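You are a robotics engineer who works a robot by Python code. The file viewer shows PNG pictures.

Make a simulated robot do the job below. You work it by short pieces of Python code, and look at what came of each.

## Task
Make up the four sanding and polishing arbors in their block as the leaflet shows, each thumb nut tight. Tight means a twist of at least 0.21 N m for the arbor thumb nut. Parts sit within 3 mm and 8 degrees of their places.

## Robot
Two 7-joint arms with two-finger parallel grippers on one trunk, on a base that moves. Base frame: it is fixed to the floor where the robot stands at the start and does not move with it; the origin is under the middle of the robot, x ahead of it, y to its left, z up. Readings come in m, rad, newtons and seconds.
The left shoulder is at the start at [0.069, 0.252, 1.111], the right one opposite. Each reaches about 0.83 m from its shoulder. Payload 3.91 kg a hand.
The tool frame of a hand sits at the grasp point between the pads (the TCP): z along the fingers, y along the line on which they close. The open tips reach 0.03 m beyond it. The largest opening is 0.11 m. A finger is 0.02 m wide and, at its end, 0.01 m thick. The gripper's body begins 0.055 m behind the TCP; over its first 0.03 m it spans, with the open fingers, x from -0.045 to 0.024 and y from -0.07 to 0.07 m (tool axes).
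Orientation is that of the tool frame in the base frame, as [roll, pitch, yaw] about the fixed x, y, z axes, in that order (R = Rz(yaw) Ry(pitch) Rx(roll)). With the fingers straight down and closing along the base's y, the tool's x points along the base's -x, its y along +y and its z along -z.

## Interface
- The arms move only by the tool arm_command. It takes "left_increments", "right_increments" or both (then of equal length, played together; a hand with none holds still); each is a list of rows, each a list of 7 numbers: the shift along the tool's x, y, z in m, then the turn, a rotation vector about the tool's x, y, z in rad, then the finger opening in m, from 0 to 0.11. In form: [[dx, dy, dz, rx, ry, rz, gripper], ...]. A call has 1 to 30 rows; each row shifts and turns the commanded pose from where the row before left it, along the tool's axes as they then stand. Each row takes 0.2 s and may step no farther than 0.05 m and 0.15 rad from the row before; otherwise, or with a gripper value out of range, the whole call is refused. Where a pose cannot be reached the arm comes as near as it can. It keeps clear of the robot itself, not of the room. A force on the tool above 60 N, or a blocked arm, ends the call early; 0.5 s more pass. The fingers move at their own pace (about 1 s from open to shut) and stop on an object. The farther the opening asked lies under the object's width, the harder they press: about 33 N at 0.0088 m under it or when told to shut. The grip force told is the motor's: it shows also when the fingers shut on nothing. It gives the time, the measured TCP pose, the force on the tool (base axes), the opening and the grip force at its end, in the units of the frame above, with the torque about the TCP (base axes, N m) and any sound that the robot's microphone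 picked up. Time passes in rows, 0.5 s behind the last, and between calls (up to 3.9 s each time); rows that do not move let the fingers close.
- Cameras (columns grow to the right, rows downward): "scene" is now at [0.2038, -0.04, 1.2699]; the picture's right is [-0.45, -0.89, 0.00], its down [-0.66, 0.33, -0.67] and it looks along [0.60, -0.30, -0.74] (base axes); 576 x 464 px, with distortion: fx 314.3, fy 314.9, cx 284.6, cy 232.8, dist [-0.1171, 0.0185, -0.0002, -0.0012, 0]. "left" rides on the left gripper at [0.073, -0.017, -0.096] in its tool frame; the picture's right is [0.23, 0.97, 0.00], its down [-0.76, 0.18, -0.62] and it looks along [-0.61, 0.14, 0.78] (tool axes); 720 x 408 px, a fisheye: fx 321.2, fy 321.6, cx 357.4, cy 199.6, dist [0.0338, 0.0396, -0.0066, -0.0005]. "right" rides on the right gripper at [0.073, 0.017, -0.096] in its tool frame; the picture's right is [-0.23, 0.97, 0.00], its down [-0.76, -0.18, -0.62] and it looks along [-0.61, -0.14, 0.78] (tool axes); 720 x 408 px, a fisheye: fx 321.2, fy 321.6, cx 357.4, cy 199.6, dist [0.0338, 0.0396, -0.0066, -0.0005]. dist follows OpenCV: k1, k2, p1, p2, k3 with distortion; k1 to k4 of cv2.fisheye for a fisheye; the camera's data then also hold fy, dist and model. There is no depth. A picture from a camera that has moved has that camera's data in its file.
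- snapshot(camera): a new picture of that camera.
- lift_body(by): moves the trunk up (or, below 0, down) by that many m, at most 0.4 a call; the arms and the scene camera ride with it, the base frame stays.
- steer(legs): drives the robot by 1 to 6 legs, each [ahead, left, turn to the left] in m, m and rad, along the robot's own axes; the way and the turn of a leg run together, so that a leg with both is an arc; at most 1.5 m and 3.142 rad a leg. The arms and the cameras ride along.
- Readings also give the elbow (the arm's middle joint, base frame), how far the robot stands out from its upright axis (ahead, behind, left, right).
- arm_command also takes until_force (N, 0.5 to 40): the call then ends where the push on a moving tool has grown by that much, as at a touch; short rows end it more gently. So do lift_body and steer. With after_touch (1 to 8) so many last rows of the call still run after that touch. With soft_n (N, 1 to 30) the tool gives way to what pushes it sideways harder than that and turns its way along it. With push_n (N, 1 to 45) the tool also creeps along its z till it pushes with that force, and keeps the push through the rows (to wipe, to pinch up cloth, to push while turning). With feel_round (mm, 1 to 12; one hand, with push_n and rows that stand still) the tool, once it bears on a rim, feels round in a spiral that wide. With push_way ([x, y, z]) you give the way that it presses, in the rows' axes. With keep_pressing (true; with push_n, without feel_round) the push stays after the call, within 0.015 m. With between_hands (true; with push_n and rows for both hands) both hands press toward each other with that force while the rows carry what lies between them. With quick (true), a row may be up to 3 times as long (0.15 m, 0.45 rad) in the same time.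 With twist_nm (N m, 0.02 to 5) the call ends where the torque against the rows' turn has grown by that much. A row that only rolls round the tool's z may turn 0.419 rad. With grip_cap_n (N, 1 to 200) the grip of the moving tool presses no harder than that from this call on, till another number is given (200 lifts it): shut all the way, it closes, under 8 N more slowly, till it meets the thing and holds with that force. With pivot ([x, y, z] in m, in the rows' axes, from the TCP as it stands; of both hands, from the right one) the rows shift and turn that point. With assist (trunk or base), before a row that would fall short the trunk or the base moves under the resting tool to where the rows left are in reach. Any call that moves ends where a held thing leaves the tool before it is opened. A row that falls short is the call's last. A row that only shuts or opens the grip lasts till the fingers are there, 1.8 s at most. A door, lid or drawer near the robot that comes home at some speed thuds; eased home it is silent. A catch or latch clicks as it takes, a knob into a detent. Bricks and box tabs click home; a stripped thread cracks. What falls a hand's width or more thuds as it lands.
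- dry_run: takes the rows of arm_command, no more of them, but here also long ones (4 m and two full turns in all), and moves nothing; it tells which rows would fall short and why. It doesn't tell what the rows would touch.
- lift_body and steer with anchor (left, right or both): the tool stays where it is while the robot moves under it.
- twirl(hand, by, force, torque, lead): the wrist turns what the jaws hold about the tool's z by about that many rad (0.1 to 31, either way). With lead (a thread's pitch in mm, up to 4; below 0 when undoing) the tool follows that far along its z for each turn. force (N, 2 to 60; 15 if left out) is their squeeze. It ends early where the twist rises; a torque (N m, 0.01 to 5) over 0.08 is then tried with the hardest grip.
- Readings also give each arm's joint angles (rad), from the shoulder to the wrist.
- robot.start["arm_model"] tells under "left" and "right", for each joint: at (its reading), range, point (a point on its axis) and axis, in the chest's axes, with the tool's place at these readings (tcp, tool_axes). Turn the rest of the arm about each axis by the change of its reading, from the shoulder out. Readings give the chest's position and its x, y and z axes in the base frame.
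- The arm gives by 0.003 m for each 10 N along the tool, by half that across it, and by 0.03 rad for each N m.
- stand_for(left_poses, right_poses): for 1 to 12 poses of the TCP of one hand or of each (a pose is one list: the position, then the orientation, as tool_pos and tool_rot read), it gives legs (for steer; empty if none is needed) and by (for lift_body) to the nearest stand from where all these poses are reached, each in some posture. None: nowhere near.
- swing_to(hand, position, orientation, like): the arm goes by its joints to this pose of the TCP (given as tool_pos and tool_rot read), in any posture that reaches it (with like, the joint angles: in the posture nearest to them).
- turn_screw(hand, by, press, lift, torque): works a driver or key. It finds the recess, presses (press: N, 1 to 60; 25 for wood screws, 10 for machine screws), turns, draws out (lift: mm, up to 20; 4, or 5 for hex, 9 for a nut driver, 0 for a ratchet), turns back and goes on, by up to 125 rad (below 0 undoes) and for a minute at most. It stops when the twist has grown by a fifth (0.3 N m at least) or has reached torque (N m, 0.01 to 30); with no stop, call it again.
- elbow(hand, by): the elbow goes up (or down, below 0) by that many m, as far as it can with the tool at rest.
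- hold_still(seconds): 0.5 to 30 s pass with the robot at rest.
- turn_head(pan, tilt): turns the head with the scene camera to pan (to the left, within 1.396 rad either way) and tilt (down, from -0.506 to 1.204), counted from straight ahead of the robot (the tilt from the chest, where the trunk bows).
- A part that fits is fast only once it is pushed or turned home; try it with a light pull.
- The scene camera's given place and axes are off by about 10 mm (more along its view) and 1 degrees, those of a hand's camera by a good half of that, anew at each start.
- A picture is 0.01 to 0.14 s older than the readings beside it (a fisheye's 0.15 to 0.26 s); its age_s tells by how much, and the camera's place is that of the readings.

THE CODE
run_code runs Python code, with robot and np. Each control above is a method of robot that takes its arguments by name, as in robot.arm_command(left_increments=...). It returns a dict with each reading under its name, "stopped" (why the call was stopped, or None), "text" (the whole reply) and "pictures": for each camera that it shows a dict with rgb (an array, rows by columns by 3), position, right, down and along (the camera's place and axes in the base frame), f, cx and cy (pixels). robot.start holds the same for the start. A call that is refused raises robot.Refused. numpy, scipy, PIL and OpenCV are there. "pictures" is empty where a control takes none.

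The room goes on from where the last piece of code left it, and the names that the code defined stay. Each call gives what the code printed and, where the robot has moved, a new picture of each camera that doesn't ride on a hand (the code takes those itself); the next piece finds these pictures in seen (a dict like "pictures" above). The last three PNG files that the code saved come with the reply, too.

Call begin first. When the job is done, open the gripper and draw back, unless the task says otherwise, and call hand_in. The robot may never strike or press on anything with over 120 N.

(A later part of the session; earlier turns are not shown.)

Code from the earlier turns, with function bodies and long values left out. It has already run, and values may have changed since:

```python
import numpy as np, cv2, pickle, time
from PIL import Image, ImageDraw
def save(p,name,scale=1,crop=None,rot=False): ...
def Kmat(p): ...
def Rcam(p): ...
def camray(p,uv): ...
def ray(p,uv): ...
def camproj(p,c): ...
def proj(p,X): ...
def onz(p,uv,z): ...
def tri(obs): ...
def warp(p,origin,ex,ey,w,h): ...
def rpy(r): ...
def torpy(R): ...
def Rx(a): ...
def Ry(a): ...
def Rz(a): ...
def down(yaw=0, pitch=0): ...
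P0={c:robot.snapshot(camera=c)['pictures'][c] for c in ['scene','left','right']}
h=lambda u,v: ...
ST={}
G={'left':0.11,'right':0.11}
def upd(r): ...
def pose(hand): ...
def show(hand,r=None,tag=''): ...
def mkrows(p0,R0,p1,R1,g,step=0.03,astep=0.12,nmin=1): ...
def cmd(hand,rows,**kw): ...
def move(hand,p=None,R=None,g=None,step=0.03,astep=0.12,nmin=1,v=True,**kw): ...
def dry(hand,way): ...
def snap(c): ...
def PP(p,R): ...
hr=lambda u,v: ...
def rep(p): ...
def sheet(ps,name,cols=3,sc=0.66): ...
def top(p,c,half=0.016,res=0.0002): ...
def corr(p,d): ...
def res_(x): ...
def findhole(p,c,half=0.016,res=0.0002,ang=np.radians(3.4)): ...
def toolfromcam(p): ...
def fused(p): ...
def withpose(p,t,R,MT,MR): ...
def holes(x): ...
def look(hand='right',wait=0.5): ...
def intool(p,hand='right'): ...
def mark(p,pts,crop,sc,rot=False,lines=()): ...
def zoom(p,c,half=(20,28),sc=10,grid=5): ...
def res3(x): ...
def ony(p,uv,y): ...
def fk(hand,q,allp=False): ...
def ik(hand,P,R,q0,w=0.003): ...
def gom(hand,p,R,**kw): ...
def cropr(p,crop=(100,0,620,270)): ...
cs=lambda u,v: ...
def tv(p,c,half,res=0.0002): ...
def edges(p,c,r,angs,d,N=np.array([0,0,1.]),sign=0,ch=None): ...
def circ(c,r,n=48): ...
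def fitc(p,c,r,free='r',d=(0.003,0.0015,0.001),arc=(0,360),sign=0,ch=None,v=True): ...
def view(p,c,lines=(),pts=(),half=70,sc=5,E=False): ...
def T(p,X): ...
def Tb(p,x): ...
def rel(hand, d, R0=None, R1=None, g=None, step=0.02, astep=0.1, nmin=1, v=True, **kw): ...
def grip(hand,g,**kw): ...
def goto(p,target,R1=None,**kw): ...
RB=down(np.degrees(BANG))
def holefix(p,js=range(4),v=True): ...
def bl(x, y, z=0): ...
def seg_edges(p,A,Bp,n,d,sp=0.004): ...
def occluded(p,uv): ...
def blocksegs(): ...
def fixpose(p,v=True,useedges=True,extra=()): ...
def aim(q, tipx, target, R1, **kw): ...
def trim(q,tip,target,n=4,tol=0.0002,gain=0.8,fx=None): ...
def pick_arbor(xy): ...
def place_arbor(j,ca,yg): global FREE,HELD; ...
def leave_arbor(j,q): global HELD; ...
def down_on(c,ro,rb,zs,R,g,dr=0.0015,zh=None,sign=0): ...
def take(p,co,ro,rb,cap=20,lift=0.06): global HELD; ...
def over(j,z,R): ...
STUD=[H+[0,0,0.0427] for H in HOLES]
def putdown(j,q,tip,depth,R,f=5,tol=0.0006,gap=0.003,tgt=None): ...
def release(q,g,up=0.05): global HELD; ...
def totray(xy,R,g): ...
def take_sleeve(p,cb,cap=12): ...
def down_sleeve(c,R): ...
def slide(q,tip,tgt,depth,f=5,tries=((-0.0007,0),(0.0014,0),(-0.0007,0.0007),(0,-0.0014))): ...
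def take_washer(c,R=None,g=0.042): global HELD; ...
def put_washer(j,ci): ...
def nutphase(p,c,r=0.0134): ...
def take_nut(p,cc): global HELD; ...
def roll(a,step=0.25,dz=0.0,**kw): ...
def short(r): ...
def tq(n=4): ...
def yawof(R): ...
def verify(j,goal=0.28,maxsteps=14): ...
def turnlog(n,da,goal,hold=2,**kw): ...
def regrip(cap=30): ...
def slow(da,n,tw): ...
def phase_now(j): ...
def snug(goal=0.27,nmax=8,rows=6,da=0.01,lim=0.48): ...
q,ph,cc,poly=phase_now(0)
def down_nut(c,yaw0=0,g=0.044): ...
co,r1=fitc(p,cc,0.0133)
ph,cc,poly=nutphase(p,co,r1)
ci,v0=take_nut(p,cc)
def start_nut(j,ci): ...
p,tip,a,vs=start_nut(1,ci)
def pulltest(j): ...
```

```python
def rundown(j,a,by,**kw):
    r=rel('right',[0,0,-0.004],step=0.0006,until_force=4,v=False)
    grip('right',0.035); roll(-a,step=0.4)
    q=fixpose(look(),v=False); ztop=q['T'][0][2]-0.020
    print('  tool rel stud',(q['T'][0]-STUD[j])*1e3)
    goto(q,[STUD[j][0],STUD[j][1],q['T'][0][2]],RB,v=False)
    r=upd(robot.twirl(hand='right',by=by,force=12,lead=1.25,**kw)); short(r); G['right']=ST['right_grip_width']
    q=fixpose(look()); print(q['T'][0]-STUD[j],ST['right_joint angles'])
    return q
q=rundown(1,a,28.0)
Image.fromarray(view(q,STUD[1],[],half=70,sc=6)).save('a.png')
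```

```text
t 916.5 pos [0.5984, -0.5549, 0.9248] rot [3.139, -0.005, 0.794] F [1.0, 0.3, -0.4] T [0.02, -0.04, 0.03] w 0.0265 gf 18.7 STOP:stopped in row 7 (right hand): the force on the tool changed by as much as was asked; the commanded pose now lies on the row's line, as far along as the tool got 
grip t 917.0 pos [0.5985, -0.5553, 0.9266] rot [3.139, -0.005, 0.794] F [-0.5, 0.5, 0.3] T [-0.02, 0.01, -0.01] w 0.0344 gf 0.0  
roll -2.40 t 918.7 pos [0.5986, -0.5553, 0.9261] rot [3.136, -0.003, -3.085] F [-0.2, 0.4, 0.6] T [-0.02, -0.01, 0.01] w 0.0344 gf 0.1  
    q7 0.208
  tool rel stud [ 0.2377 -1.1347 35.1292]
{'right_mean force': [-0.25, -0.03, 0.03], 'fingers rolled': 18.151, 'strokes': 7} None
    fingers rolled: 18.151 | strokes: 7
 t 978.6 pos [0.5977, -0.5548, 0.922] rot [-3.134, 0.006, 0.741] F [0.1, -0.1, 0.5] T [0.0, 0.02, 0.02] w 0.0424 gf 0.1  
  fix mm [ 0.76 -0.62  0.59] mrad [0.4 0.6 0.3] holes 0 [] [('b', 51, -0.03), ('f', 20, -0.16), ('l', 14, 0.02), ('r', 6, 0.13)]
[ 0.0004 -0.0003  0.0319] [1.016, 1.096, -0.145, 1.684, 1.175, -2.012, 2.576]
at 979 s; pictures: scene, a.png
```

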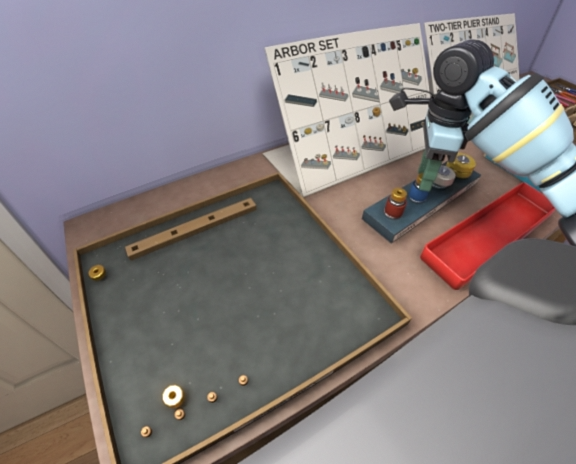

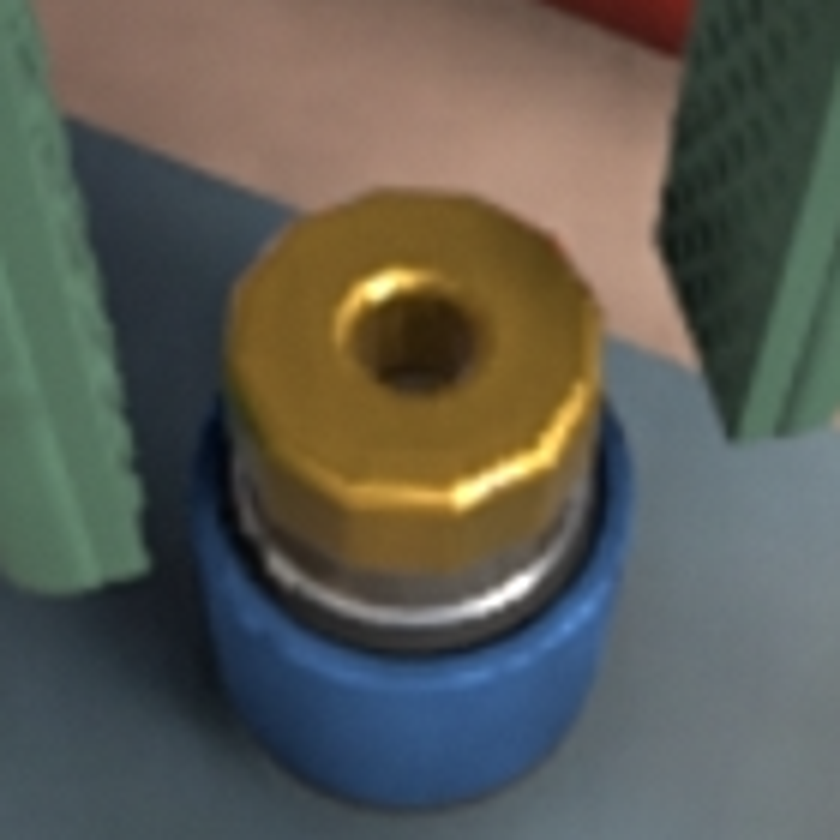

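```python
upd(robot.elbow(hand='right',by=0.1)); print(ST['right_joint angles'])
def flats(j,ztool=None,g=0.035,yaw=None):
    q=fixpose(look(),v=False); ztop=q['T'][0][2]-0.020 if ztool is None else 0.8992
    co,r1=fitc(q,[STUD[j][0],STUD[j][1],ztop],0.013,v=False); ph,cc,poly=nutphase(q,co,r1)
    y=yawof(q['T'][1]); y1=y+(ph-y+15)%30-15
    print('  nut rel stud',(cc-STUD[j])*1e3,'tool',T(q,cc)*1e3,'yaw %.1f -> %.1f'%(y,y1))
    tgt=(cc+STUD[j])/2
    goto(q,[tgt[0],tgt[1],ztool or q['T'][0][2]],down(y1),v=False,g=g,step=0.002,astep=0.06)
    return q,cc,poly
G['right']=0.04
roll(-4.3,step=0.4)
flats(1); grip('right',0.0,grip_cap_n=30); print(tq(2))
def turn(a,step,tw,lead=True):
    y0=ST['right_joint angles'][6]; n=min(30,int(np.ceil(a/step)))
    r=cmd('right',[[0,0,step*0.00125/2/np.pi*lead,0,0,step,0.0]]*n,twist_nm=tw)
    print('  turn step %.2f tw %.2f: turned %.3f'%(step,tw,r['right_joint angles'][6]-y0),'T',r['right_torque'],'F',r['right_wrist_force'],'w',r['right_grip_width'],'q7',r['right_joint angles'][6],'STOP' if r['stopped'] else 'no stop',[l for l in r['text'].split('\n') if 'sound' in l or 'heard' in l] or '')
    return r
r=turn(4.2,0.14,0.1)
```

```text
[1.578, 1.386, -1.016, 1.684, 1.496, -1.66, 2.662]
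roll -4.30 t 983.6 pos [0.5989, -0.5551, 0.9227] rot [3.131, 0.001, -1.233] F [0.0, 0.1, -0.4] T [-0.04, -0.01, -0.01] w 0.0395 gf 0.0  
    q7 -1.644
  12-gon: flat normal at -4.8 deg, apothem 0.0123 [0.0331 0.0737] inl 0.7111111111111111
  nut rel stud [ 0.2016 -1.0296 12.4382] tool [-0.2487 -0.1918 19.9998] yaw 109.0 -> 115.2
grip t 985.3 pos [0.5987, -0.5551, 0.9228] rot [-3.14, -0.001, -1.133] F [-0.3, 1.2, 0.9] T [-0.05, 0.07, 0.01] w 0.0264 gf 33.4  
(np.float64(-0.015), array([-0.15,  0.3 ,  0.75]))
  turn step 0.14 tw 0.10: turned 4.093 T [-0.01, -0.05, -0.01] F [-0.3, 0.3, -0.6] w 0.0264 q7 2.349 STOP
at 995 s; pictures: scene
```

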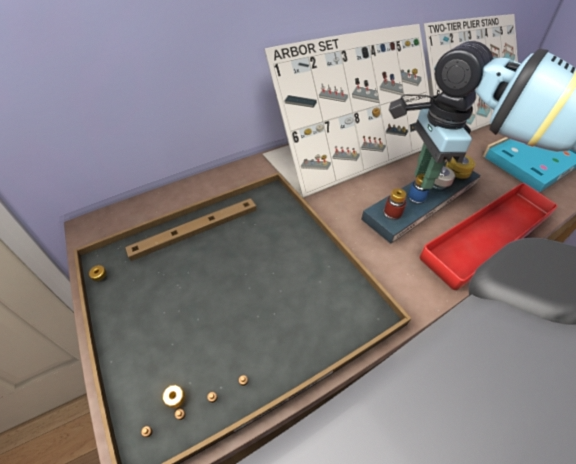

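```python
grip('right',0.035); roll(-np.pi*5/6,step=0.4)
flats(1); 
for tw in (0.12,0.17,0.22,0.27,0.32):
    grip('right',0.0,grip_cap_n=30); t0=tq(2)[0]; print('  T0 %.3f'%t0)
    r=turn(1.5,0.05,tw,lead=False)
    if not r['stopped']: break
    grip('right',0.034)
q,ph,cc,poly=phase_now(1); Image.fromarray(view(q,STUD[1],[poly],half=70,sc=6)).save('a.png')
```

```text
grip t 995.1 pos [0.5978, -0.5551, 0.9218] rot [3.139, -0.003, 1.056] F [-0.1, 0.1, -0.2] T [-0.05, -0.01, -0.01] w 0.0356 gf 0.1  
roll -2.62 t 997.0 pos [0.5976, -0.5551, 0.9211] rot [3.141, 0.006, -2.605] F [0.1, 0.3, 0.6] T [0.02, -0.03, 0.07] w 0.0356 gf 0.0  
    q7 -0.274
  12-gon: flat normal at 4.1 deg, apothem 0.0128 [ 0.0017 -0.0327] inl 0.6555555555555556
  nut rel stud [-1.0591 -0.6161 11.9621] tool [ 0.9614  0.0612 19.9964] yaw 30.9 -> 34.1
grip t 998.5 pos [0.5965, -0.5553, 0.9222] rot [-3.14, 0.005, -2.554] F [0.0, -0.5, 0.5] T [0.03, 0.0, -0.04] w 0.0261 gf 33.0  
  T0 0.000
  turn step 0.05 tw 0.12: turned 0.215 T [0.03, 0.03, 0.0] F [0.3, -0.2, 0.4] w 0.0261 q7 -0.108 STOP 
grip t 1002.3 pos [0.5977, -0.5541, 0.9215] rot [3.139, -0.002, -2.772] F [0.3, -0.1, 0.8] T [0.01, 0.02, -0.03] w 0.0346 gf 0.1  
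grip t 1002.9 pos [0.5977, -0.5541, 0.9216] rot [3.139, -0.002, -2.772] F [0.6, -0.1, 0.7] T [-0.01, 0.01, 0.02] w 0.0263 gf 33.2  
  T0 -0.005
  turn step 0.05 tw 0.17: turned 0.577 T [-0.03, -0.03, 0.04] F [0.7, 0.6, 0.9] w 0.0263 q7 0.469 STOP 
grip t 1008.8 pos [0.5978, -0.5542, 0.9215] rot [3.137, -0.006, 2.931] F [-0.1, 0.1, -0.2] T [-0.01, 0.02, 0.0] w 0.0344 gf 0.0  
grip t 1009.4 pos [0.5978, -0.5541, 0.9215] rot [3.137, -0.006, 2.931] F [0.1, -0.2, 0.3] T [0.03, 0.02, -0.02] w 0.0263 gf 33.8  
  T0 -0.005
  turn step 0.05 tw 0.22: turned 0.288 T [-0.02, 0.06, -0.03] F [0.3, -0.5, 0.5] w 0.0263 q7 0.759 STOP 
grip t 1013.6 pos [0.5977, -0.5539, 0.9215] rot [3.138, -0.003, 2.649] F [0.1, 1.1, 0.6] T [-0.01, 0.04, 0.03] w 0.0344 gf 0.0  
grip t 1014.2 pos [0.5977, -0.5539, 0.9216] rot [3.136, -0.003, 2.649] F [0.6, 0.3, 0.5] T [0.0, -0.02, -0.04] w 0.0265 gf 33.2  
  T0 -0.015
  turn step 0.05 tw 0.27: turned 0.305 T [0.0, 0.03, -0.01] F [-0.4, 0.0, 0.2] w 0.0265 q7 1.059 STOP 
grip t 1018.5 pos [0.5977, -0.5537, 0.9215] rot [3.137, -0.001, 2.341] F [0.3, -0.2, 0.5] T [-0.04, 0.0, -0.02] w 0.0344 gf 0.1  
grip t 1019.1 pos [0.5977, -0.5537, 0.9215] rot [3.137, -0.001, 2.341] F [1.2, -0.5, 0.3] T [0.01, 0.0, -0.02] w 0.0264 gf 32.5  
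  T0 0.005
  turn step 0.05 tw 0.32: turned 0.301 T [0.01, -0.01, 0.07] F [0.6, -0.3, 0.1] w 0.0264 q7 1.36 STOP 
grip t 1023.9 pos [0.5972, -0.5548, 0.9223] rot [3.138, -0.004, 2.042] F [0.1, 0.4, -0.8] T [0.0, 0.01, -0.01] w 0.0345 gf 0.1  
  fix mm [ 0.41  0.02 -0.33] mrad [-0.2 -0.   0.9] holes 0 [] [('b', 32, 0.02), ('f', 19, 0.02)]
  12-gon: flat normal at 1.3 deg, apothem 0.0134 [0.0391 0.0381] inl 0.7111111111111111
  hand yaw -62.9 tool [-1.5535  0.0294 23.1234]
at 1024 s; pictures: scene, a.png
```

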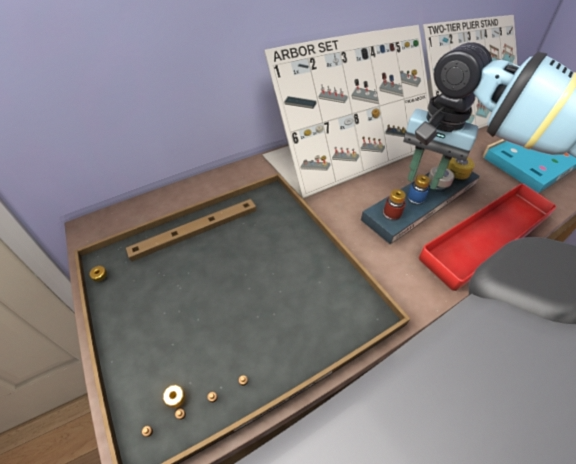

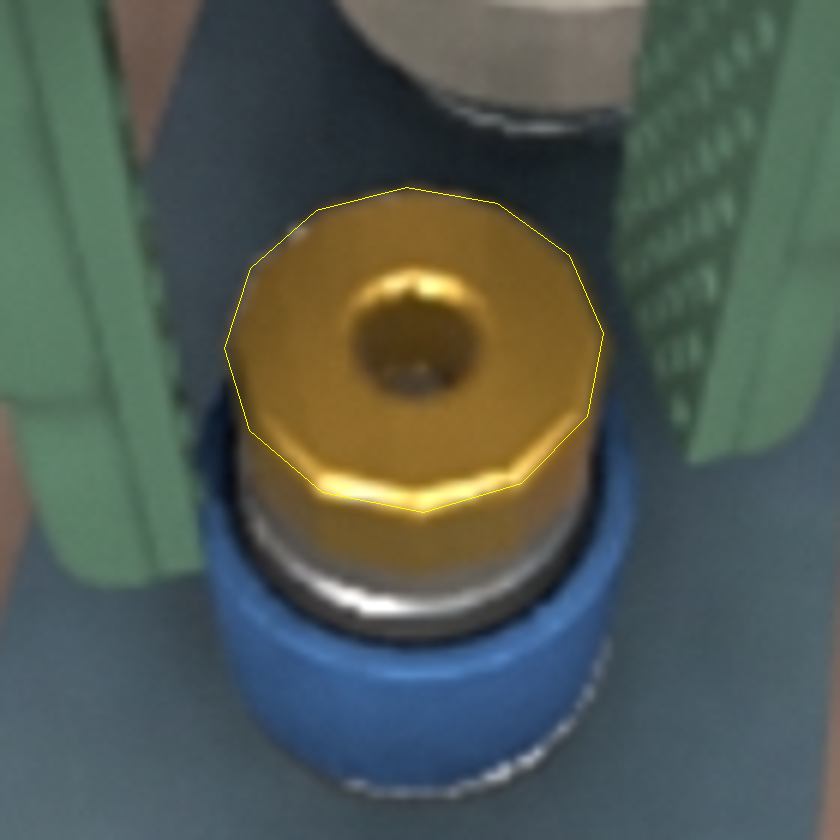

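```python
flats(1,ztool=0.9195); grip('right',0.0,grip_cap_n=30); print(tq(2)); r=turn(0.6,0.05,0.36,lead=False)
grip('right',0.04); q=fixpose(look())
rel('right',[0,0,0.045],q['T'][1],step=0.012,v=False); HELD=None
gom('right',[0.60,-0.50,0.965],down(0),v=False); upd(robot.elbow(hand='right',by=0.05))
for y in (45,60,75,90,105): print(y,dry('right',[([0.72,0.03,0.96],down(y)),([0.7755,0.0485,0.96],down(y)),([0.7755,0.0485,0.862],down(y))]))
```

```text
12-gon: flat normal at 1.4 deg, apothem 0.0134 [0.0242 0.0252] inl 0.7
  nut rel stud [ 0.31   -0.8288  8.9351] tool [-1.5536  0.0336 23.146 ] yaw -62.9 -> -58.6
grip t 1026.2 pos [0.5987, -0.5557, 0.9197] rot [3.139, -0.004, 2.117] F [-0.2, -0.6, -0.3] T [-0.02, 0.01, 0.0] w 0.0266 gf 33.2  
(np.float64(0.0), array([-0.65, -0.6 , -0.05]))
  turn step 0.05 tw 0.36: turned 0.328 T [0.0, 0.01, 0.12] F [0.7, 0.0, 0.5] w 0.0263 q7 1.611 STOP 
grip t 1030.6 pos [0.5983, -0.5553, 0.9193] rot [3.139, -0.001, 1.791] F [0.1, -0.1, -0.1] T [0.0, 0.0, 0.01] w 0.0402 gf 0.0  
  fix mm [-0.61 -0.03  0.14] mrad [-0.1  0.  -0.8] holes 0 [] [('b', 15, -0.04), ('f', 22, 0.0)]
45 right hand would fall short: row 2, 3 (row 2: the arm would meet the robot's body; short by 0.022 m and 0.0 rad; no clear posture reaches the last pose from here; it does with the base 0.1 m ahead and 0.0 to the left; it does with the tool turned by [0.367, -0.367, 0.0] rad about the base axes; with assist the robot looks for a place from which the rows are in reach)
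60 right hand would fall short: row 2, 3 (row 2: the arm would meet the robot's body; short by 0.022 m and 0.0 rad; no clear posture reaches the last pose from here; it does with the base 0.1 m ahead and 0.0 to the left; it does with the tool turned by [0.454, -0.262, 0.0] rad about the base axes; with assist the robot looks for a place from which the rows are in reach)
75 right hand would fall short: row 2, 3 (row 2: the arm would meet the robot's body; short by 0.022 m and 0.0 rad; no clear posture reaches the last pose from here; it does with the base 0.1 m ahead and 0.0 to the left; it does with the tool turned by [-0.14, -0.506, 0.0] rad about the base axes; with assist the robot looks for a place from which the rows are in reach)
90 right hand would fall short: row 2, 3 (row 2: the arm would meet the robot's body; short by 0.022 m and 0.0 rad; no clear posture reaches the last pose from here; it does with the base 0.1 m ahead and 0.0 to the left; it does with the tool turned by [0.0, -0.524, 0.0] rad about the base axes; with assist the robot looks for a place from which the rows are in reach)
105 right hand would fall short: row 2, 3 (row 2: the arm would meet the robot's body; short by 0.023 m and 0.0 rad; no clear posture reaches the last pose from here; it does with the base 0.1 m ahead and 0.0 to the left; it does with the tool turned by [0.14, -0.506, 0.0] rad about the base axes; with assist the robot looks for a place from which the rows are in reach)
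at 1037 s; pictures: scene
```

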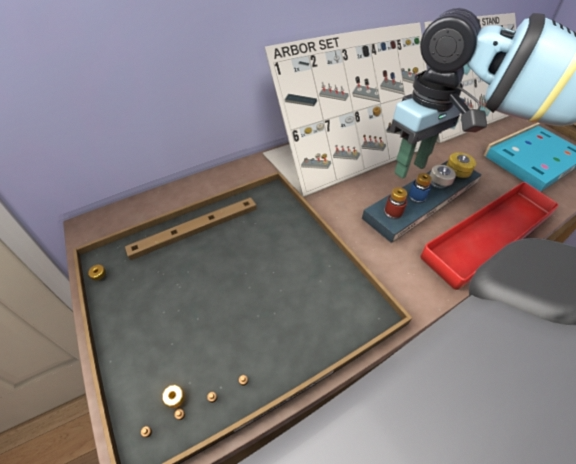

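```python
w=[onz(P0['left'],h(*uv),0.0) for uv in((1150,392),(1380,10))]; print('left wall foot',w)
assert min(x[1] for x in w)>0.85
r=upd(robot.steer(legs=[[0,0.11,0]])); print(ST['robot x, y, heading'],r['stopped'])
p,cc,v0=down_nut([0.7755,0.0485],90)
Image.fromarray(v0).save('a.png')
```

```text
left wall foot [array([1.0326, 1.453 , 0.    ]), array([-0.1319,  1.4805,  0.    ])]
[0.1499, 0.0775, -0.009] None
  12-gon: flat normal at -11.1 deg, apothem 0.0125 [0.0323 0.1142] inl 0.6666666666666666
  12-gon: flat normal at -11.4 deg, apothem 0.0126 [ 0.1335 -0.0047] inl 0.6222222222222222
  12-gon: flat normal at -10.1 deg, apothem 0.0128 [-0.033   0.0902] inl 0.6611111111111111
  12-gon: flat normal at -11.7 deg, apothem 0.0127 [-0.0095  0.053 ] inl 0.6833333333333333
  tool [-0.5462  0.1744 21.2008] hand yaw 78.35919132014939
 t 1048.7 pos [0.773, 0.0483, 0.8634] rot [3.139, 0.0, -1.774] F [-0.2, 0.1, -0.6] T [-0.02, -0.01, -0.01] w 0.0444 gf 0.1
at 1049 s; pictures: scene, a.png
```

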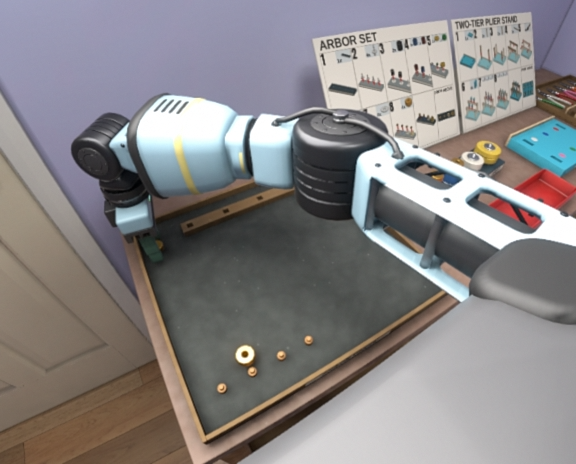

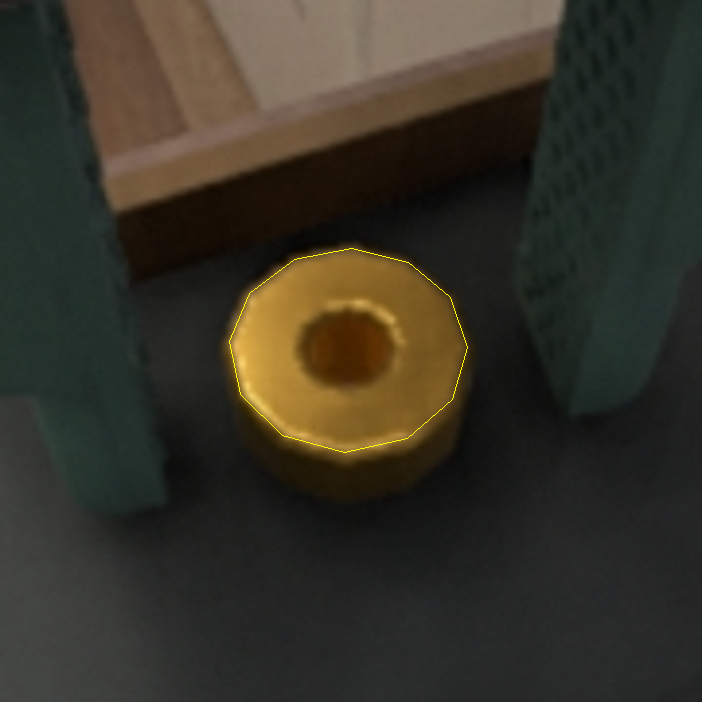

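```python
ci,v0=take_nut(p,cc)
gom('right',[0.72,0.0,0.965],down(60),v=False)
gom('right',[0.60,-0.25,0.975],down(0),v=False)
r=upd(robot.steer(legs=[[0,-0.17,0]])); print(ST['robot x, y, heading'],r['stopped']); show('right')
p,tip,a,vs=start_nut(2,ci)
sheet(vs+pulltest(2),'a.png',cols=2,sc=0.9)
```

```text
grip t 1049.3 pos [0.773, 0.0483, 0.8634] rot [3.141, 0.0, -1.774] F [0.4, -0.2, -0.3] T [0.0, 0.02, -0.02] w 0.0336 gf 0.0  
grip t 1050.1 pos [0.773, 0.0483, 0.8634] rot [3.141, 0.0, -1.774] F [-0.3, -0.4, 0.6] T [0.02, 0.01, -0.01] w 0.0265 gf 19.6  
 t 1052.6 pos [0.7732, 0.0469, 0.9227] rot [3.141, 0.0, -1.774] F [0.2, 0.0, 0.1] T [-0.01, 0.01, 0.02] w 0.0265 gf 19.0  
  circle [-0.0002 -0.0005  0.0212] r 0.0133 inl 39 / 60 rms 0.13 mm
  circle [-0.0002  0.0004  0.0212] r 0.0051 inl 82 / 90 rms 0.15 mm
[0.1498, -0.0921, -0.008] None
 t 1058.7 pos [0.5986, -0.4195, 0.9753] rot [3.136, -0.002, 3.136] F [-0.1, 0.3, -0.6] T [-0.03, -0.04, -0.03] w 0.0265 gf 19.3  
  fix mm [-0.41  0.48 -0.26] mrad [0.1 0.  3. ] holes 0 [] [('b', 44, -0.0), ('f', 57, -0.01), ('l', 12, -0.01), ('r', 10, 0.21)]
  fix mm [-0.42  0.67  0.19] mrad [ 0.4 -0.   4.4] holes 0 [] [('b', 34, -0.03), ('f', 76, 0.02), ('l', 16, -0.03), ('r', 11, -0.0)]
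  err [0.0114 1.3432 3.1827] [ 0.0013  0.0026 -0.0012]
  err mm [-0.6533  0.2186 -0.086 ] rot [0.0019 0.0022 0.0552]
  err mm [ 0.3236 -0.3967 -0.3443] rot [0.0025 0.0024 0.0558]
  err mm [ 0.2119 -0.5805 -0.1978] rot [0.0024 0.0025 0.0556]
 t 1069.7 pos [0.6011, -0.6304, 0.9268] rot [3.14, 0.0, -3.091] F [0.5, 0.1, 0.8] T [-0.01, -0.02, -0.03] w 0.0265 gf 19.3 STOP:stopped in row 4 (right hand): the force on the tool changed by as much as was asked; the commanded pose now lies on the row's line, as far along as the tool got 
  fix mm [ 0.96  0.76 -1.2 ] mrad [-0.6  0.2  5.7] holes 0 [] [('b', 35, 0.01), ('f', 76, 0.02), ('l', 15, 0.04), ('r', 8, 0.04)]
  end [-0.0439 -0.111  -0.8696]
 t 1070.2 pos [0.6011, -0.6304, 0.9268] rot [3.138, 0.0, -3.091] F [0.6, 0.1, 0.2] T [-0.04, 0.0, -0.03] w 0.0265 gf 19.0  
 t 1072.0 pos [0.6011, -0.6303, 0.9268] rot [3.14, 0.0, -3.091] F [-0.8, -0.1, 2.8] T [0.0, -0.02, 0.0] w 0.0265 gf 19.8  
  after push [-0.0543  0.0467 -0.8345]
roll 2.40 t 1075.4 pos [0.6016, -0.6302, 0.9264] rot [3.138, -0.001, 0.79] F [-0.3, -1.1, -0.3] T [0.01, -0.04, 0.05] w 0.0265 gf 19.0  
    q7 2.58
  z [-0.592   0.3853 -0.9133]
 t 1075.9 pos [0.6016, -0.6302, 0.9264] rot [3.138, -0.001, 0.791] F [-0.6, 0.2, -0.4] T [-0.02, -0.02, 0.0] w 0.0265 gf 19.5  
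 t 1077.2 pos [0.6029, -0.6309, 0.9274] rot [3.138, -0.002, 0.791] F [0.3, -0.2, -1.6] T [0.02, 0.0, 0.01] w 0.0265 gf 19.0  
  rose 1.5405269562396295
at 1078 s; pictures: scene, a.png
```

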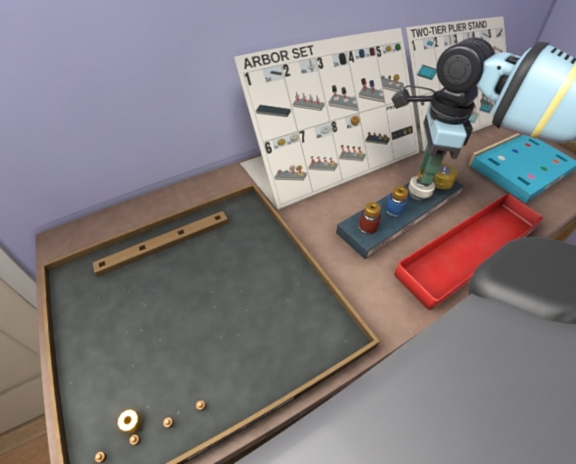

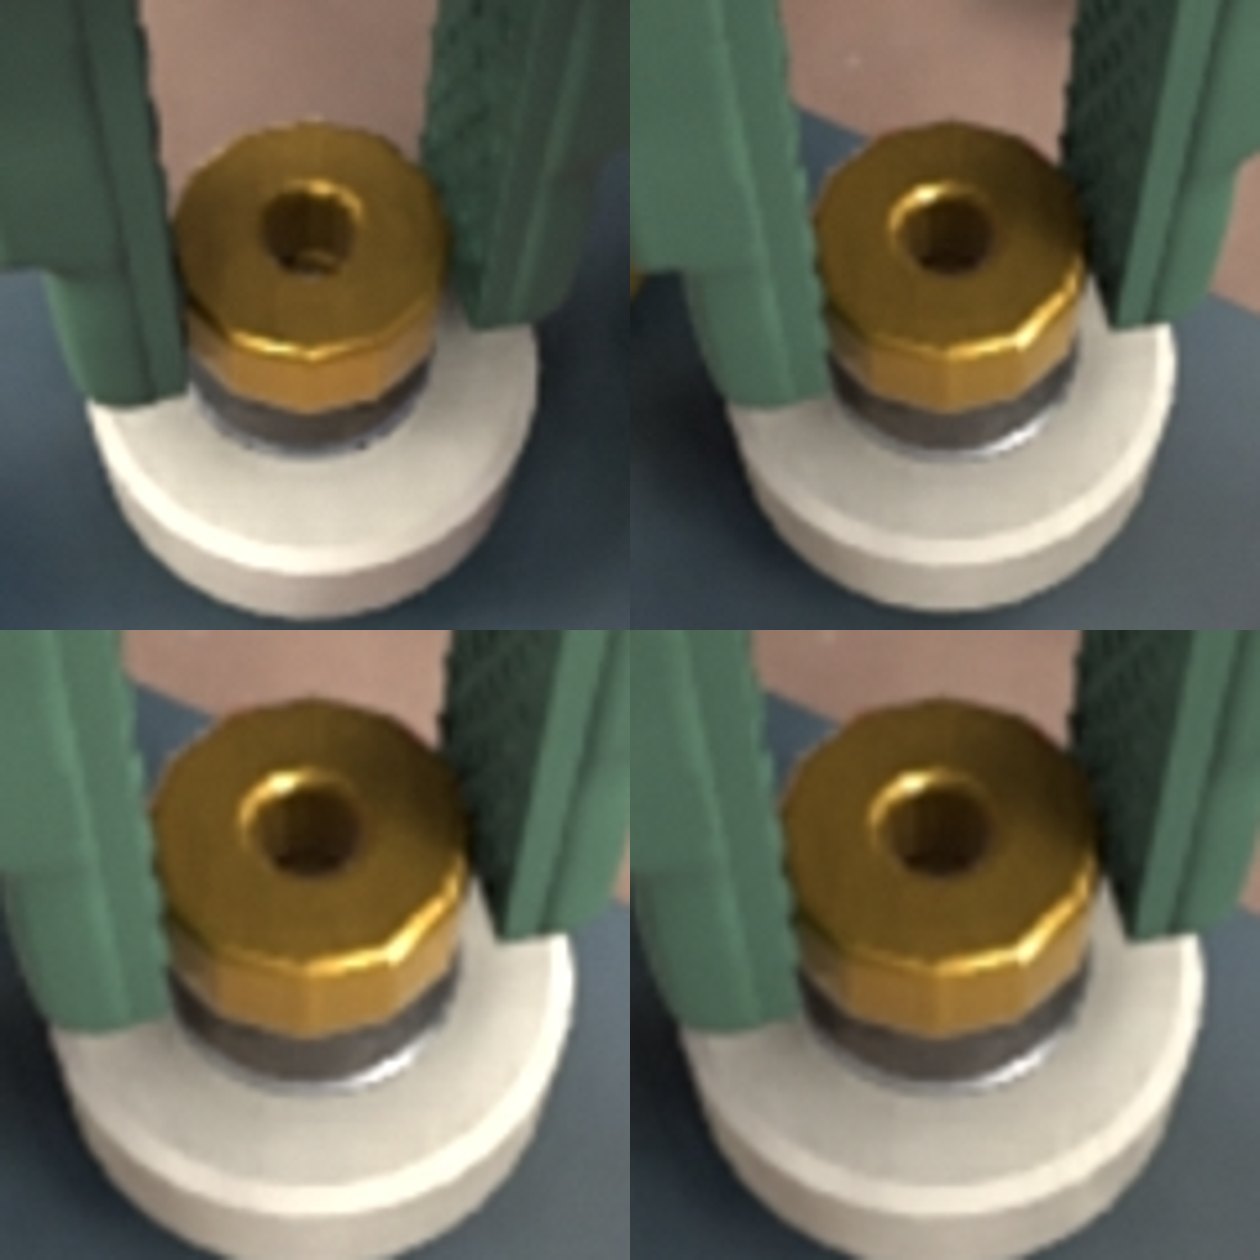

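```python
q=rundown(2,a,17.0)
def finish(j):
    upd(robot.elbow(hand='right',by=0.09)); G['right']=0.04
    for k in range(3):
        roll(-1.7-ST['right_joint angles'][6],step=0.4)
        flats(j); grip('right',0.0,grip_cap_n=30); tq(1)
        r=turn(4.2,0.14,0.13)
        grip('right',0.035)
        if r['stopped']: break
    assert r['stopped']
    if ST['right_joint angles'][6]>0.2: roll(-np.round((ST['right_joint angles'][6]+0.3)/(np.pi/6))*np.pi/6,step=0.4)
    flats(j,ztool=0.9195)
    for tw in (0.22,0.29,0.36):
        grip('right',0.0,grip_cap_n=30); t0=tq(2)[0]; print('  T0 %.3f'%t0)
        r=turn(1.2,0.05,tw,lead=False)
        grip('right',0.034)
        if not r['stopped']: break
    q,ph,cc,poly=phase_now(j); return q,view(q,STUD[j],[poly],half=80,sc=5)
q,v0=finish(2); Image.fromarray(v0).save('a.png')
```

```text
grip t 1079.8 pos [0.6022, -0.6305, 0.9232] rot [3.14, -0.001, 0.791] F [-0.4, 0.1, 0.4] T [0.0, -0.03, -0.01] w 0.0348 gf 0.1  
roll -2.40 t 1081.5 pos [0.6018, -0.6303, 0.9234] rot [3.135, 0.001, -3.083] F [-0.4, 0.2, -0.2] T [-0.01, 0.0, 0.01] w 0.0348 gf 0.1  
    q7 0.171
  tool rel stud [-0.3465  0.4092 33.5879]
{'right_mean force': [-0.1, -0.26, 0.17], 'fingers rolled': 17.0, 'strokes': 7} None
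    fingers rolled: 17.0 | strokes: 7
 t 1140.4 pos [0.6033, -0.6302, 0.9206] rot [-3.128, 0.002, 1.885] F [0.3, -0.4, -0.5] T [-0.01, -0.01, 0.03] w 0.0426 gf 0.0  
  fix mm [-0.13  1.53 -0.05] mrad [0.1 0.  0.6] holes 0 [] [('b', 26, -0.01), ('f', 19, -0.0), ('r', 3, 0.06)]
[0.0005 0.0014 0.0307] [1.044, 1.15, -0.251, 1.634, 1.211, -1.927, 1.415]
roll -3.18 t 1144.9 pos [0.6029, -0.6313, 0.921] rot [3.13, -0.003, -1.204] F [-0.8, -0.3, 0.2] T [0.01, -0.02, 0.0] w 0.0396 gf 0.1  
    q7 -1.709
  12-gon: flat normal at 2.0 deg, apothem 0.0124 [0.0801 0.0764] inl 0.7333333333333333
  nut rel stud [-0.0949 -0.0106 11.1208] tool [-1.3589 -0.0295 19.995 ] yaw 110.7 -> 122.0
grip t 1147.1 pos [0.6026, -0.6301, 0.9214] rot [-3.137, 0.0, -1.02] F [-0.2, -0.7, 0.5] T [-0.07, 0.02, 0.04] w 0.0264 gf 33.2  
  turn step 0.14 tw 0.13: turned 4.199 T [-0.16, 0.06, 0.05] F [-1.2, -3.5, 0.5] w 0.0264 q7 2.304 no stop 
grip t 1154.7 pos [0.6038, -0.631, 0.9208] rot [-3.14, 0.0, 1.062] F [-0.5, 0.0, 0.4] T [0.02, 0.0, -0.01] w 0.0352 gf 0.0  
roll -4.01 t 1157.3 pos [0.6037, -0.6313, 0.9212] rot [3.14, 0.004, -1.21] F [-0.5, 0.2, -0.4] T [-0.02, 0.02, 0.0] w 0.0352 gf 0.1  
    q7 -1.707
  12-gon: flat normal at 1.3 deg, apothem 0.0123 [0.0884 0.096 ] inl 0.7388888888888889
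  nut rel stud [-0.0861 -0.1933 10.6839] tool [ 0.0041  0.4882 19.9999] yaw 110.5 -> 121.3
grip t 1159.4 pos [0.6012, -0.6296, 0.9198] rot [-3.138, -0.005, -1.019] F [0.6, 0.2, 0.7] T [0.03, -0.01, 0.03] w 0.0264 gf 32.1  
  turn step 0.14 tw 0.13: turned 1.452 T [0.03, 0.05, -0.01] F [0.4, -0.5, 0.8] w 0.0264 q7 -0.44 STOP 
grip t 1165.8 pos [0.6029, -0.6299, 0.9208] rot [-3.138, -0.003, -2.474] F [0.1, 0.1, 0.3] T [0.02, 0.01, -0.04] w 0.0353 gf 0.0  
  12-gon: flat normal at 9.1 deg, apothem 0.0130 [-0.0648  0.0447] inl 0.5611111111111111
  nut rel stud [0.3966 0.2154 8.9351] tool [ 0.0817 -0.5875 21.1884] yaw 38.3 -> 39.1
grip t 1167.4 pos [0.6032, -0.6313, 0.9199] rot [-3.139, 0.001, -2.458] F [0.5, 0.4, 0.5] T [-0.03, -0.02, -0.04] w 0.0263 gf 33.0  
  T0 -0.010
  turn step 0.05 tw 0.22: turned 0.560 T [-0.01, 0.01, 0.04] F [-0.3, -0.5, 0.1] w 0.0263 q7 0.103 STOP 
grip t 1173.2 pos [0.6032, -0.6313, 0.9198] rot [-3.139, -0.003, -3.021] F [-1.1, 0.6, -0.9] T [0.01, 0.01, 0.0] w 0.0343 gf 0.1  
grip t 1173.8 pos [0.6032, -0.6313, 0.9199] rot [-3.139, -0.003, -3.021] F [0.4, -0.7, -0.7] T [-0.01, -0.04, 0.0] w 0.0263 gf 32.4  
  T0 0.010
  turn step 0.05 tw 0.29: turned 0.431 T [-0.02, 0.02, 0.07] F [0.5, -0.3, 0.1] w 0.0263 q7 0.534 STOP 
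grip t 1179.0 pos [0.6032, -0.6313, 0.9198] rot [-3.14, -0.001, 2.83] F [0.2, -0.1, -0.1] T [-0.01, 0.0, -0.01] w 0.0342 gf 0.0  
grip t 1179.7 pos [0.6032, -0.6313, 0.9199] rot [-3.14, -0.001, 2.83] F [-0.1, -0.2, -0.1] T [0.0, 0.03, 0.01] w 0.0264 gf 33.1  
  T0 -0.005
  turn step 0.05 tw 0.36: turned 0.400 T [0.02, 0.01, 0.09] F [-0.4, -1.0, 0.6] w 0.0264 q7 0.934 STOP 
grip t 1184.3 pos [0.6032, -0.6313, 0.9198] rot [-3.14, -0.001, 2.43] F [0.2, -1.2, -0.4] T [0.04, 0.0, 0.04] w 0.0345 gf 0.0  
  fix mm [-0.25  0.94  0.51] mrad [-0.1 -0.1  1.4] holes 0 [] [('b', 36, -0.0), ('f', 40, -0.04), ('r', 1, 0.06)]
  12-gon: flat normal at -8.5 deg, apothem 0.0128 [ 0.0715 -0.0608] inl 0.49444444444444446
  hand yaw -40.8 tool [-1.7721 -0.4171 21.3681]
at 1185 s; pictures: scene, a.png
```

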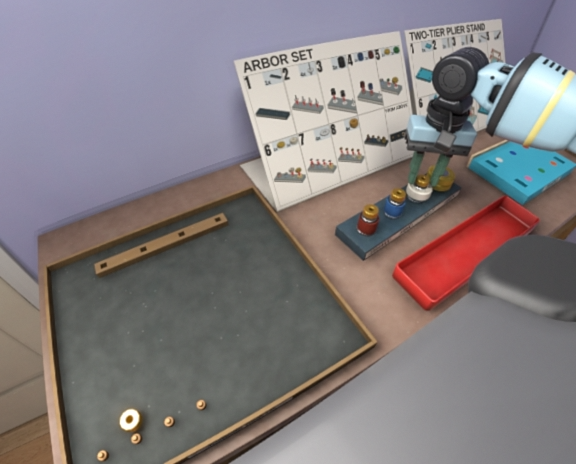

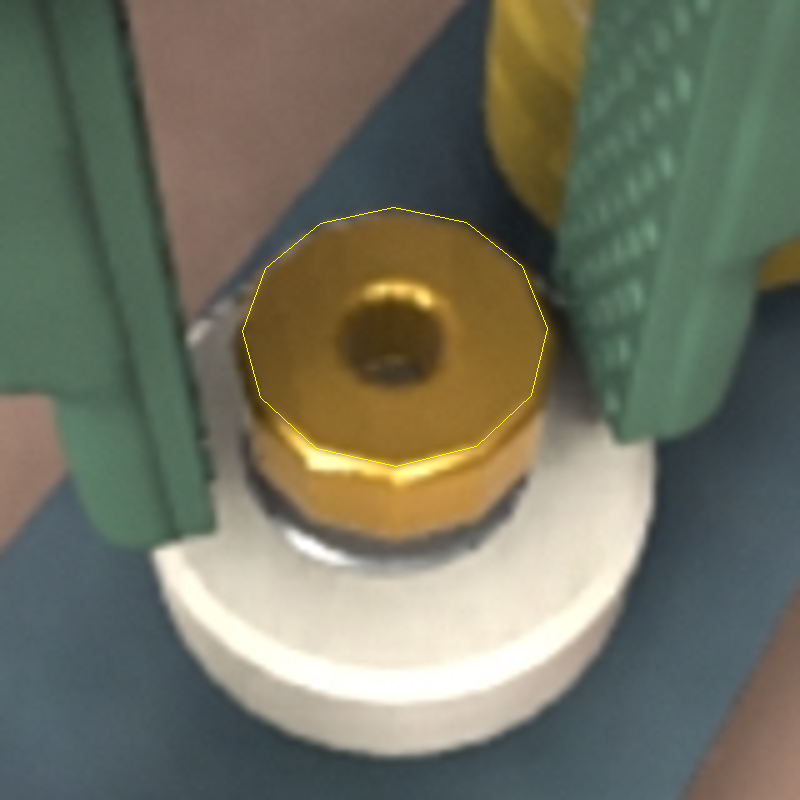

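```python
grip('right',0.04)
rel('right',[0,0,0.045],q['T'][1],step=0.012,v=False); HELD=None
gom('right',[0.60,-0.45,0.97],down(0),v=False); upd(robot.elbow(hand='right',by=0.05))
r=upd(robot.steer(legs=[[0,0.09,0]])); print(ST['robot x, y, heading'],r['stopped'])
p,cc,v0=down_nut([0.5098,-0.0008],0)
Image.fromarray(v0).save('a.png')
```

```text
grip t 1185.5 pos [0.6032, -0.6313, 0.9198] rot [-3.14, -0.001, 2.43] F [0.1, 0.4, 0.5] T [0.02, 0.01, -0.02] w 0.0405 gf 0.0  
[0.1469, -0.0064, -0.006] None
  12-gon: flat normal at 7.9 deg, apothem 0.0126 [ 0.0123 -0.0153] inl 0.95
  12-gon: flat normal at 7.8 deg, apothem 0.0126 [-0.0083  0.0037] inl 1.0
  12-gon: flat normal at 7.9 deg, apothem 0.0125 [ 0.0075 -0.0127] inl 1.0
  12-gon: flat normal at 7.7 deg, apothem 0.0124 [-0.0074 -0.0197] inl 0.9888888888888889
  tool [ 0.6282  0.339  19.7933] hand yaw 7.427197088603948
 t 1200.4 pos [0.5098, -0.0007, 0.862] rot [3.14, 0.001, -3.012] F [-0.6, 0.0, 0.3] T [0.02, 0.02, 0.03] w 0.0445 gf 0.0
at 1200 s; pictures: scene, a.png
```

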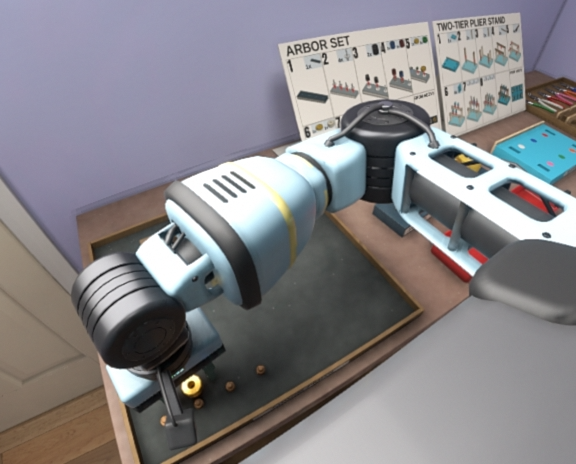

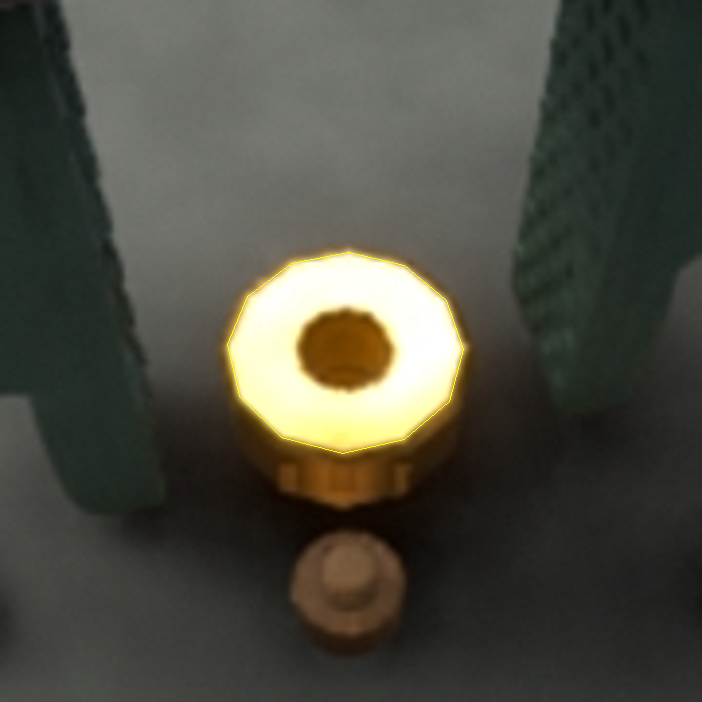

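```python
ci,v0=take_nut(p,cc)
gom('right',[0.52,-0.02,0.965],down(0),v=False)
gom('right',[0.60,-0.25,0.975],down(0),v=False)
r=upd(robot.steer(legs=[[0,-0.17,0]])); print(ST['robot x, y, heading'],r['stopped']); show('right')
p,tip,a,vs=start_nut(3,ci)
sheet(vs+pulltest(3),'a.png',cols=2,sc=0.9)
```

```text
grip t 1201.4 pos [0.5095, -0.0005, 0.8621] rot [-3.14, 0.002, -3.005] F [-0.5, 0.2, -0.2] T [0.01, 0.0, 0.01] w 0.0335 gf 0.0  
grip t 1202.2 pos [0.5095, -0.0005, 0.8621] rot [3.141, 0.002, -3.005] F [0.3, 0.3, -0.8] T [-0.02, -0.01, -0.02] w 0.0267 gf 19.3  
 t 1204.5 pos [0.5102, -0.0007, 0.9223] rot [3.141, 0.002, -3.005] F [0.4, -0.8, -0.1] T [0.0, 0.01, -0.01] w 0.0267 gf 18.9  
  circle [ 0.001  -0.0004  0.0198] r 0.0133 inl 35 / 60 rms 0.13 mm
  circle [0.0006 0.0002 0.0198] r 0.0051 inl 88 / 90 rms 0.10 mm
[0.1507, -0.177, -0.008] None
 t 1210.2 pos [0.5982, -0.424, 0.974] rot [-3.137, -0.001, -3.14] F [-0.2, 0.8, -0.5] T [-0.02, 0.02, -0.01] w 0.0267 gf 19.3  
  fix mm [-0.05  0.27 -0.85] mrad [0.5 0.4 0.4] holes 0 [] [('b', 54, 0.13), ('f', 41, 0.2), ('l', 9, -0.07), ('r', 15, 0.01)]
  fix mm [-0.52  0.93 -0.2 ] mrad [0.1 0.  1.9] holes 0 [] [('b', 39, 0.03), ('f', 68, 0.01), ('r', 11, 0.0)]
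  err [0.3279 0.4054 2.8175] [0.0018 0.0006 0.0015]
  err mm [-0.3633 -0.6232 -0.357 ] rot [ 0.0024 -0.0003  0.057 ]
  err mm [ 0.3138  0.217  -0.6072] rot [0.0021 0.0003 0.0578]
 t 1221.2 pos [0.606, -0.7062, 0.9258] rot [3.14, -0.001, -3.085] F [-1.2, 0.4, -0.7] T [-0.04, 0.02, 0.04] w 0.0267 gf 18.7 STOP:stopped in row 4 (right hand): the force on the tool changed by as much as was asked; the commanded pose now lies on the row's line, as far along as the tool got 
  fix mm [0.17 0.72 0.25] mrad [ 0.5 -0.1  0.5] holes 0 [] [('b', 40, -0.02), ('f', 62, -0.02), ('r', 11, 0.02)]
  end [-0.3965  0.3336  0.4857]
 t 1221.7 pos [0.6061, -0.7062, 0.9258] rot [3.14, -0.001, -3.085] F [0.1, -0.7, -1.3] T [0.02, 0.03, -0.01] w 0.0267 gf 18.9  
 t 1223.4 pos [0.6058, -0.7061, 0.9257] rot [3.14, 0.0, -3.085] F [-0.8, -0.3, 3.6] T [-0.02, -0.03, -0.02] w 0.0267 gf 19.1  
  after push [-0.6697  0.3308  0.3919]
roll 2.40 t 1226.8 pos [0.6068, -0.7074, 0.9256] rot [3.141, 0.003, 0.796] F [-0.1, 0.4, 3.3] T [-0.01, 0.01, -0.02] w 0.0267 gf 19.1  
    q7 2.59
  z [ 0.7637 -0.0016 -0.734 ]
 t 1227.3 pos [0.6068, -0.7073, 0.9256] rot [3.141, 0.003, 0.794] F [0.5, 0.1, 2.9] T [-0.01, -0.02, 0.03] w 0.0267 gf 18.6  
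 t 1228.7 pos [0.607, -0.7066, 0.9259] rot [3.142, 0.003, 0.801] F [-0.1, -0.4, -2.4] T [0.02, -0.05, 0.01] w 0.0267 gf 18.3  
  rose 1.193181325027437
at 1229 s; pictures: scene, a.png
```

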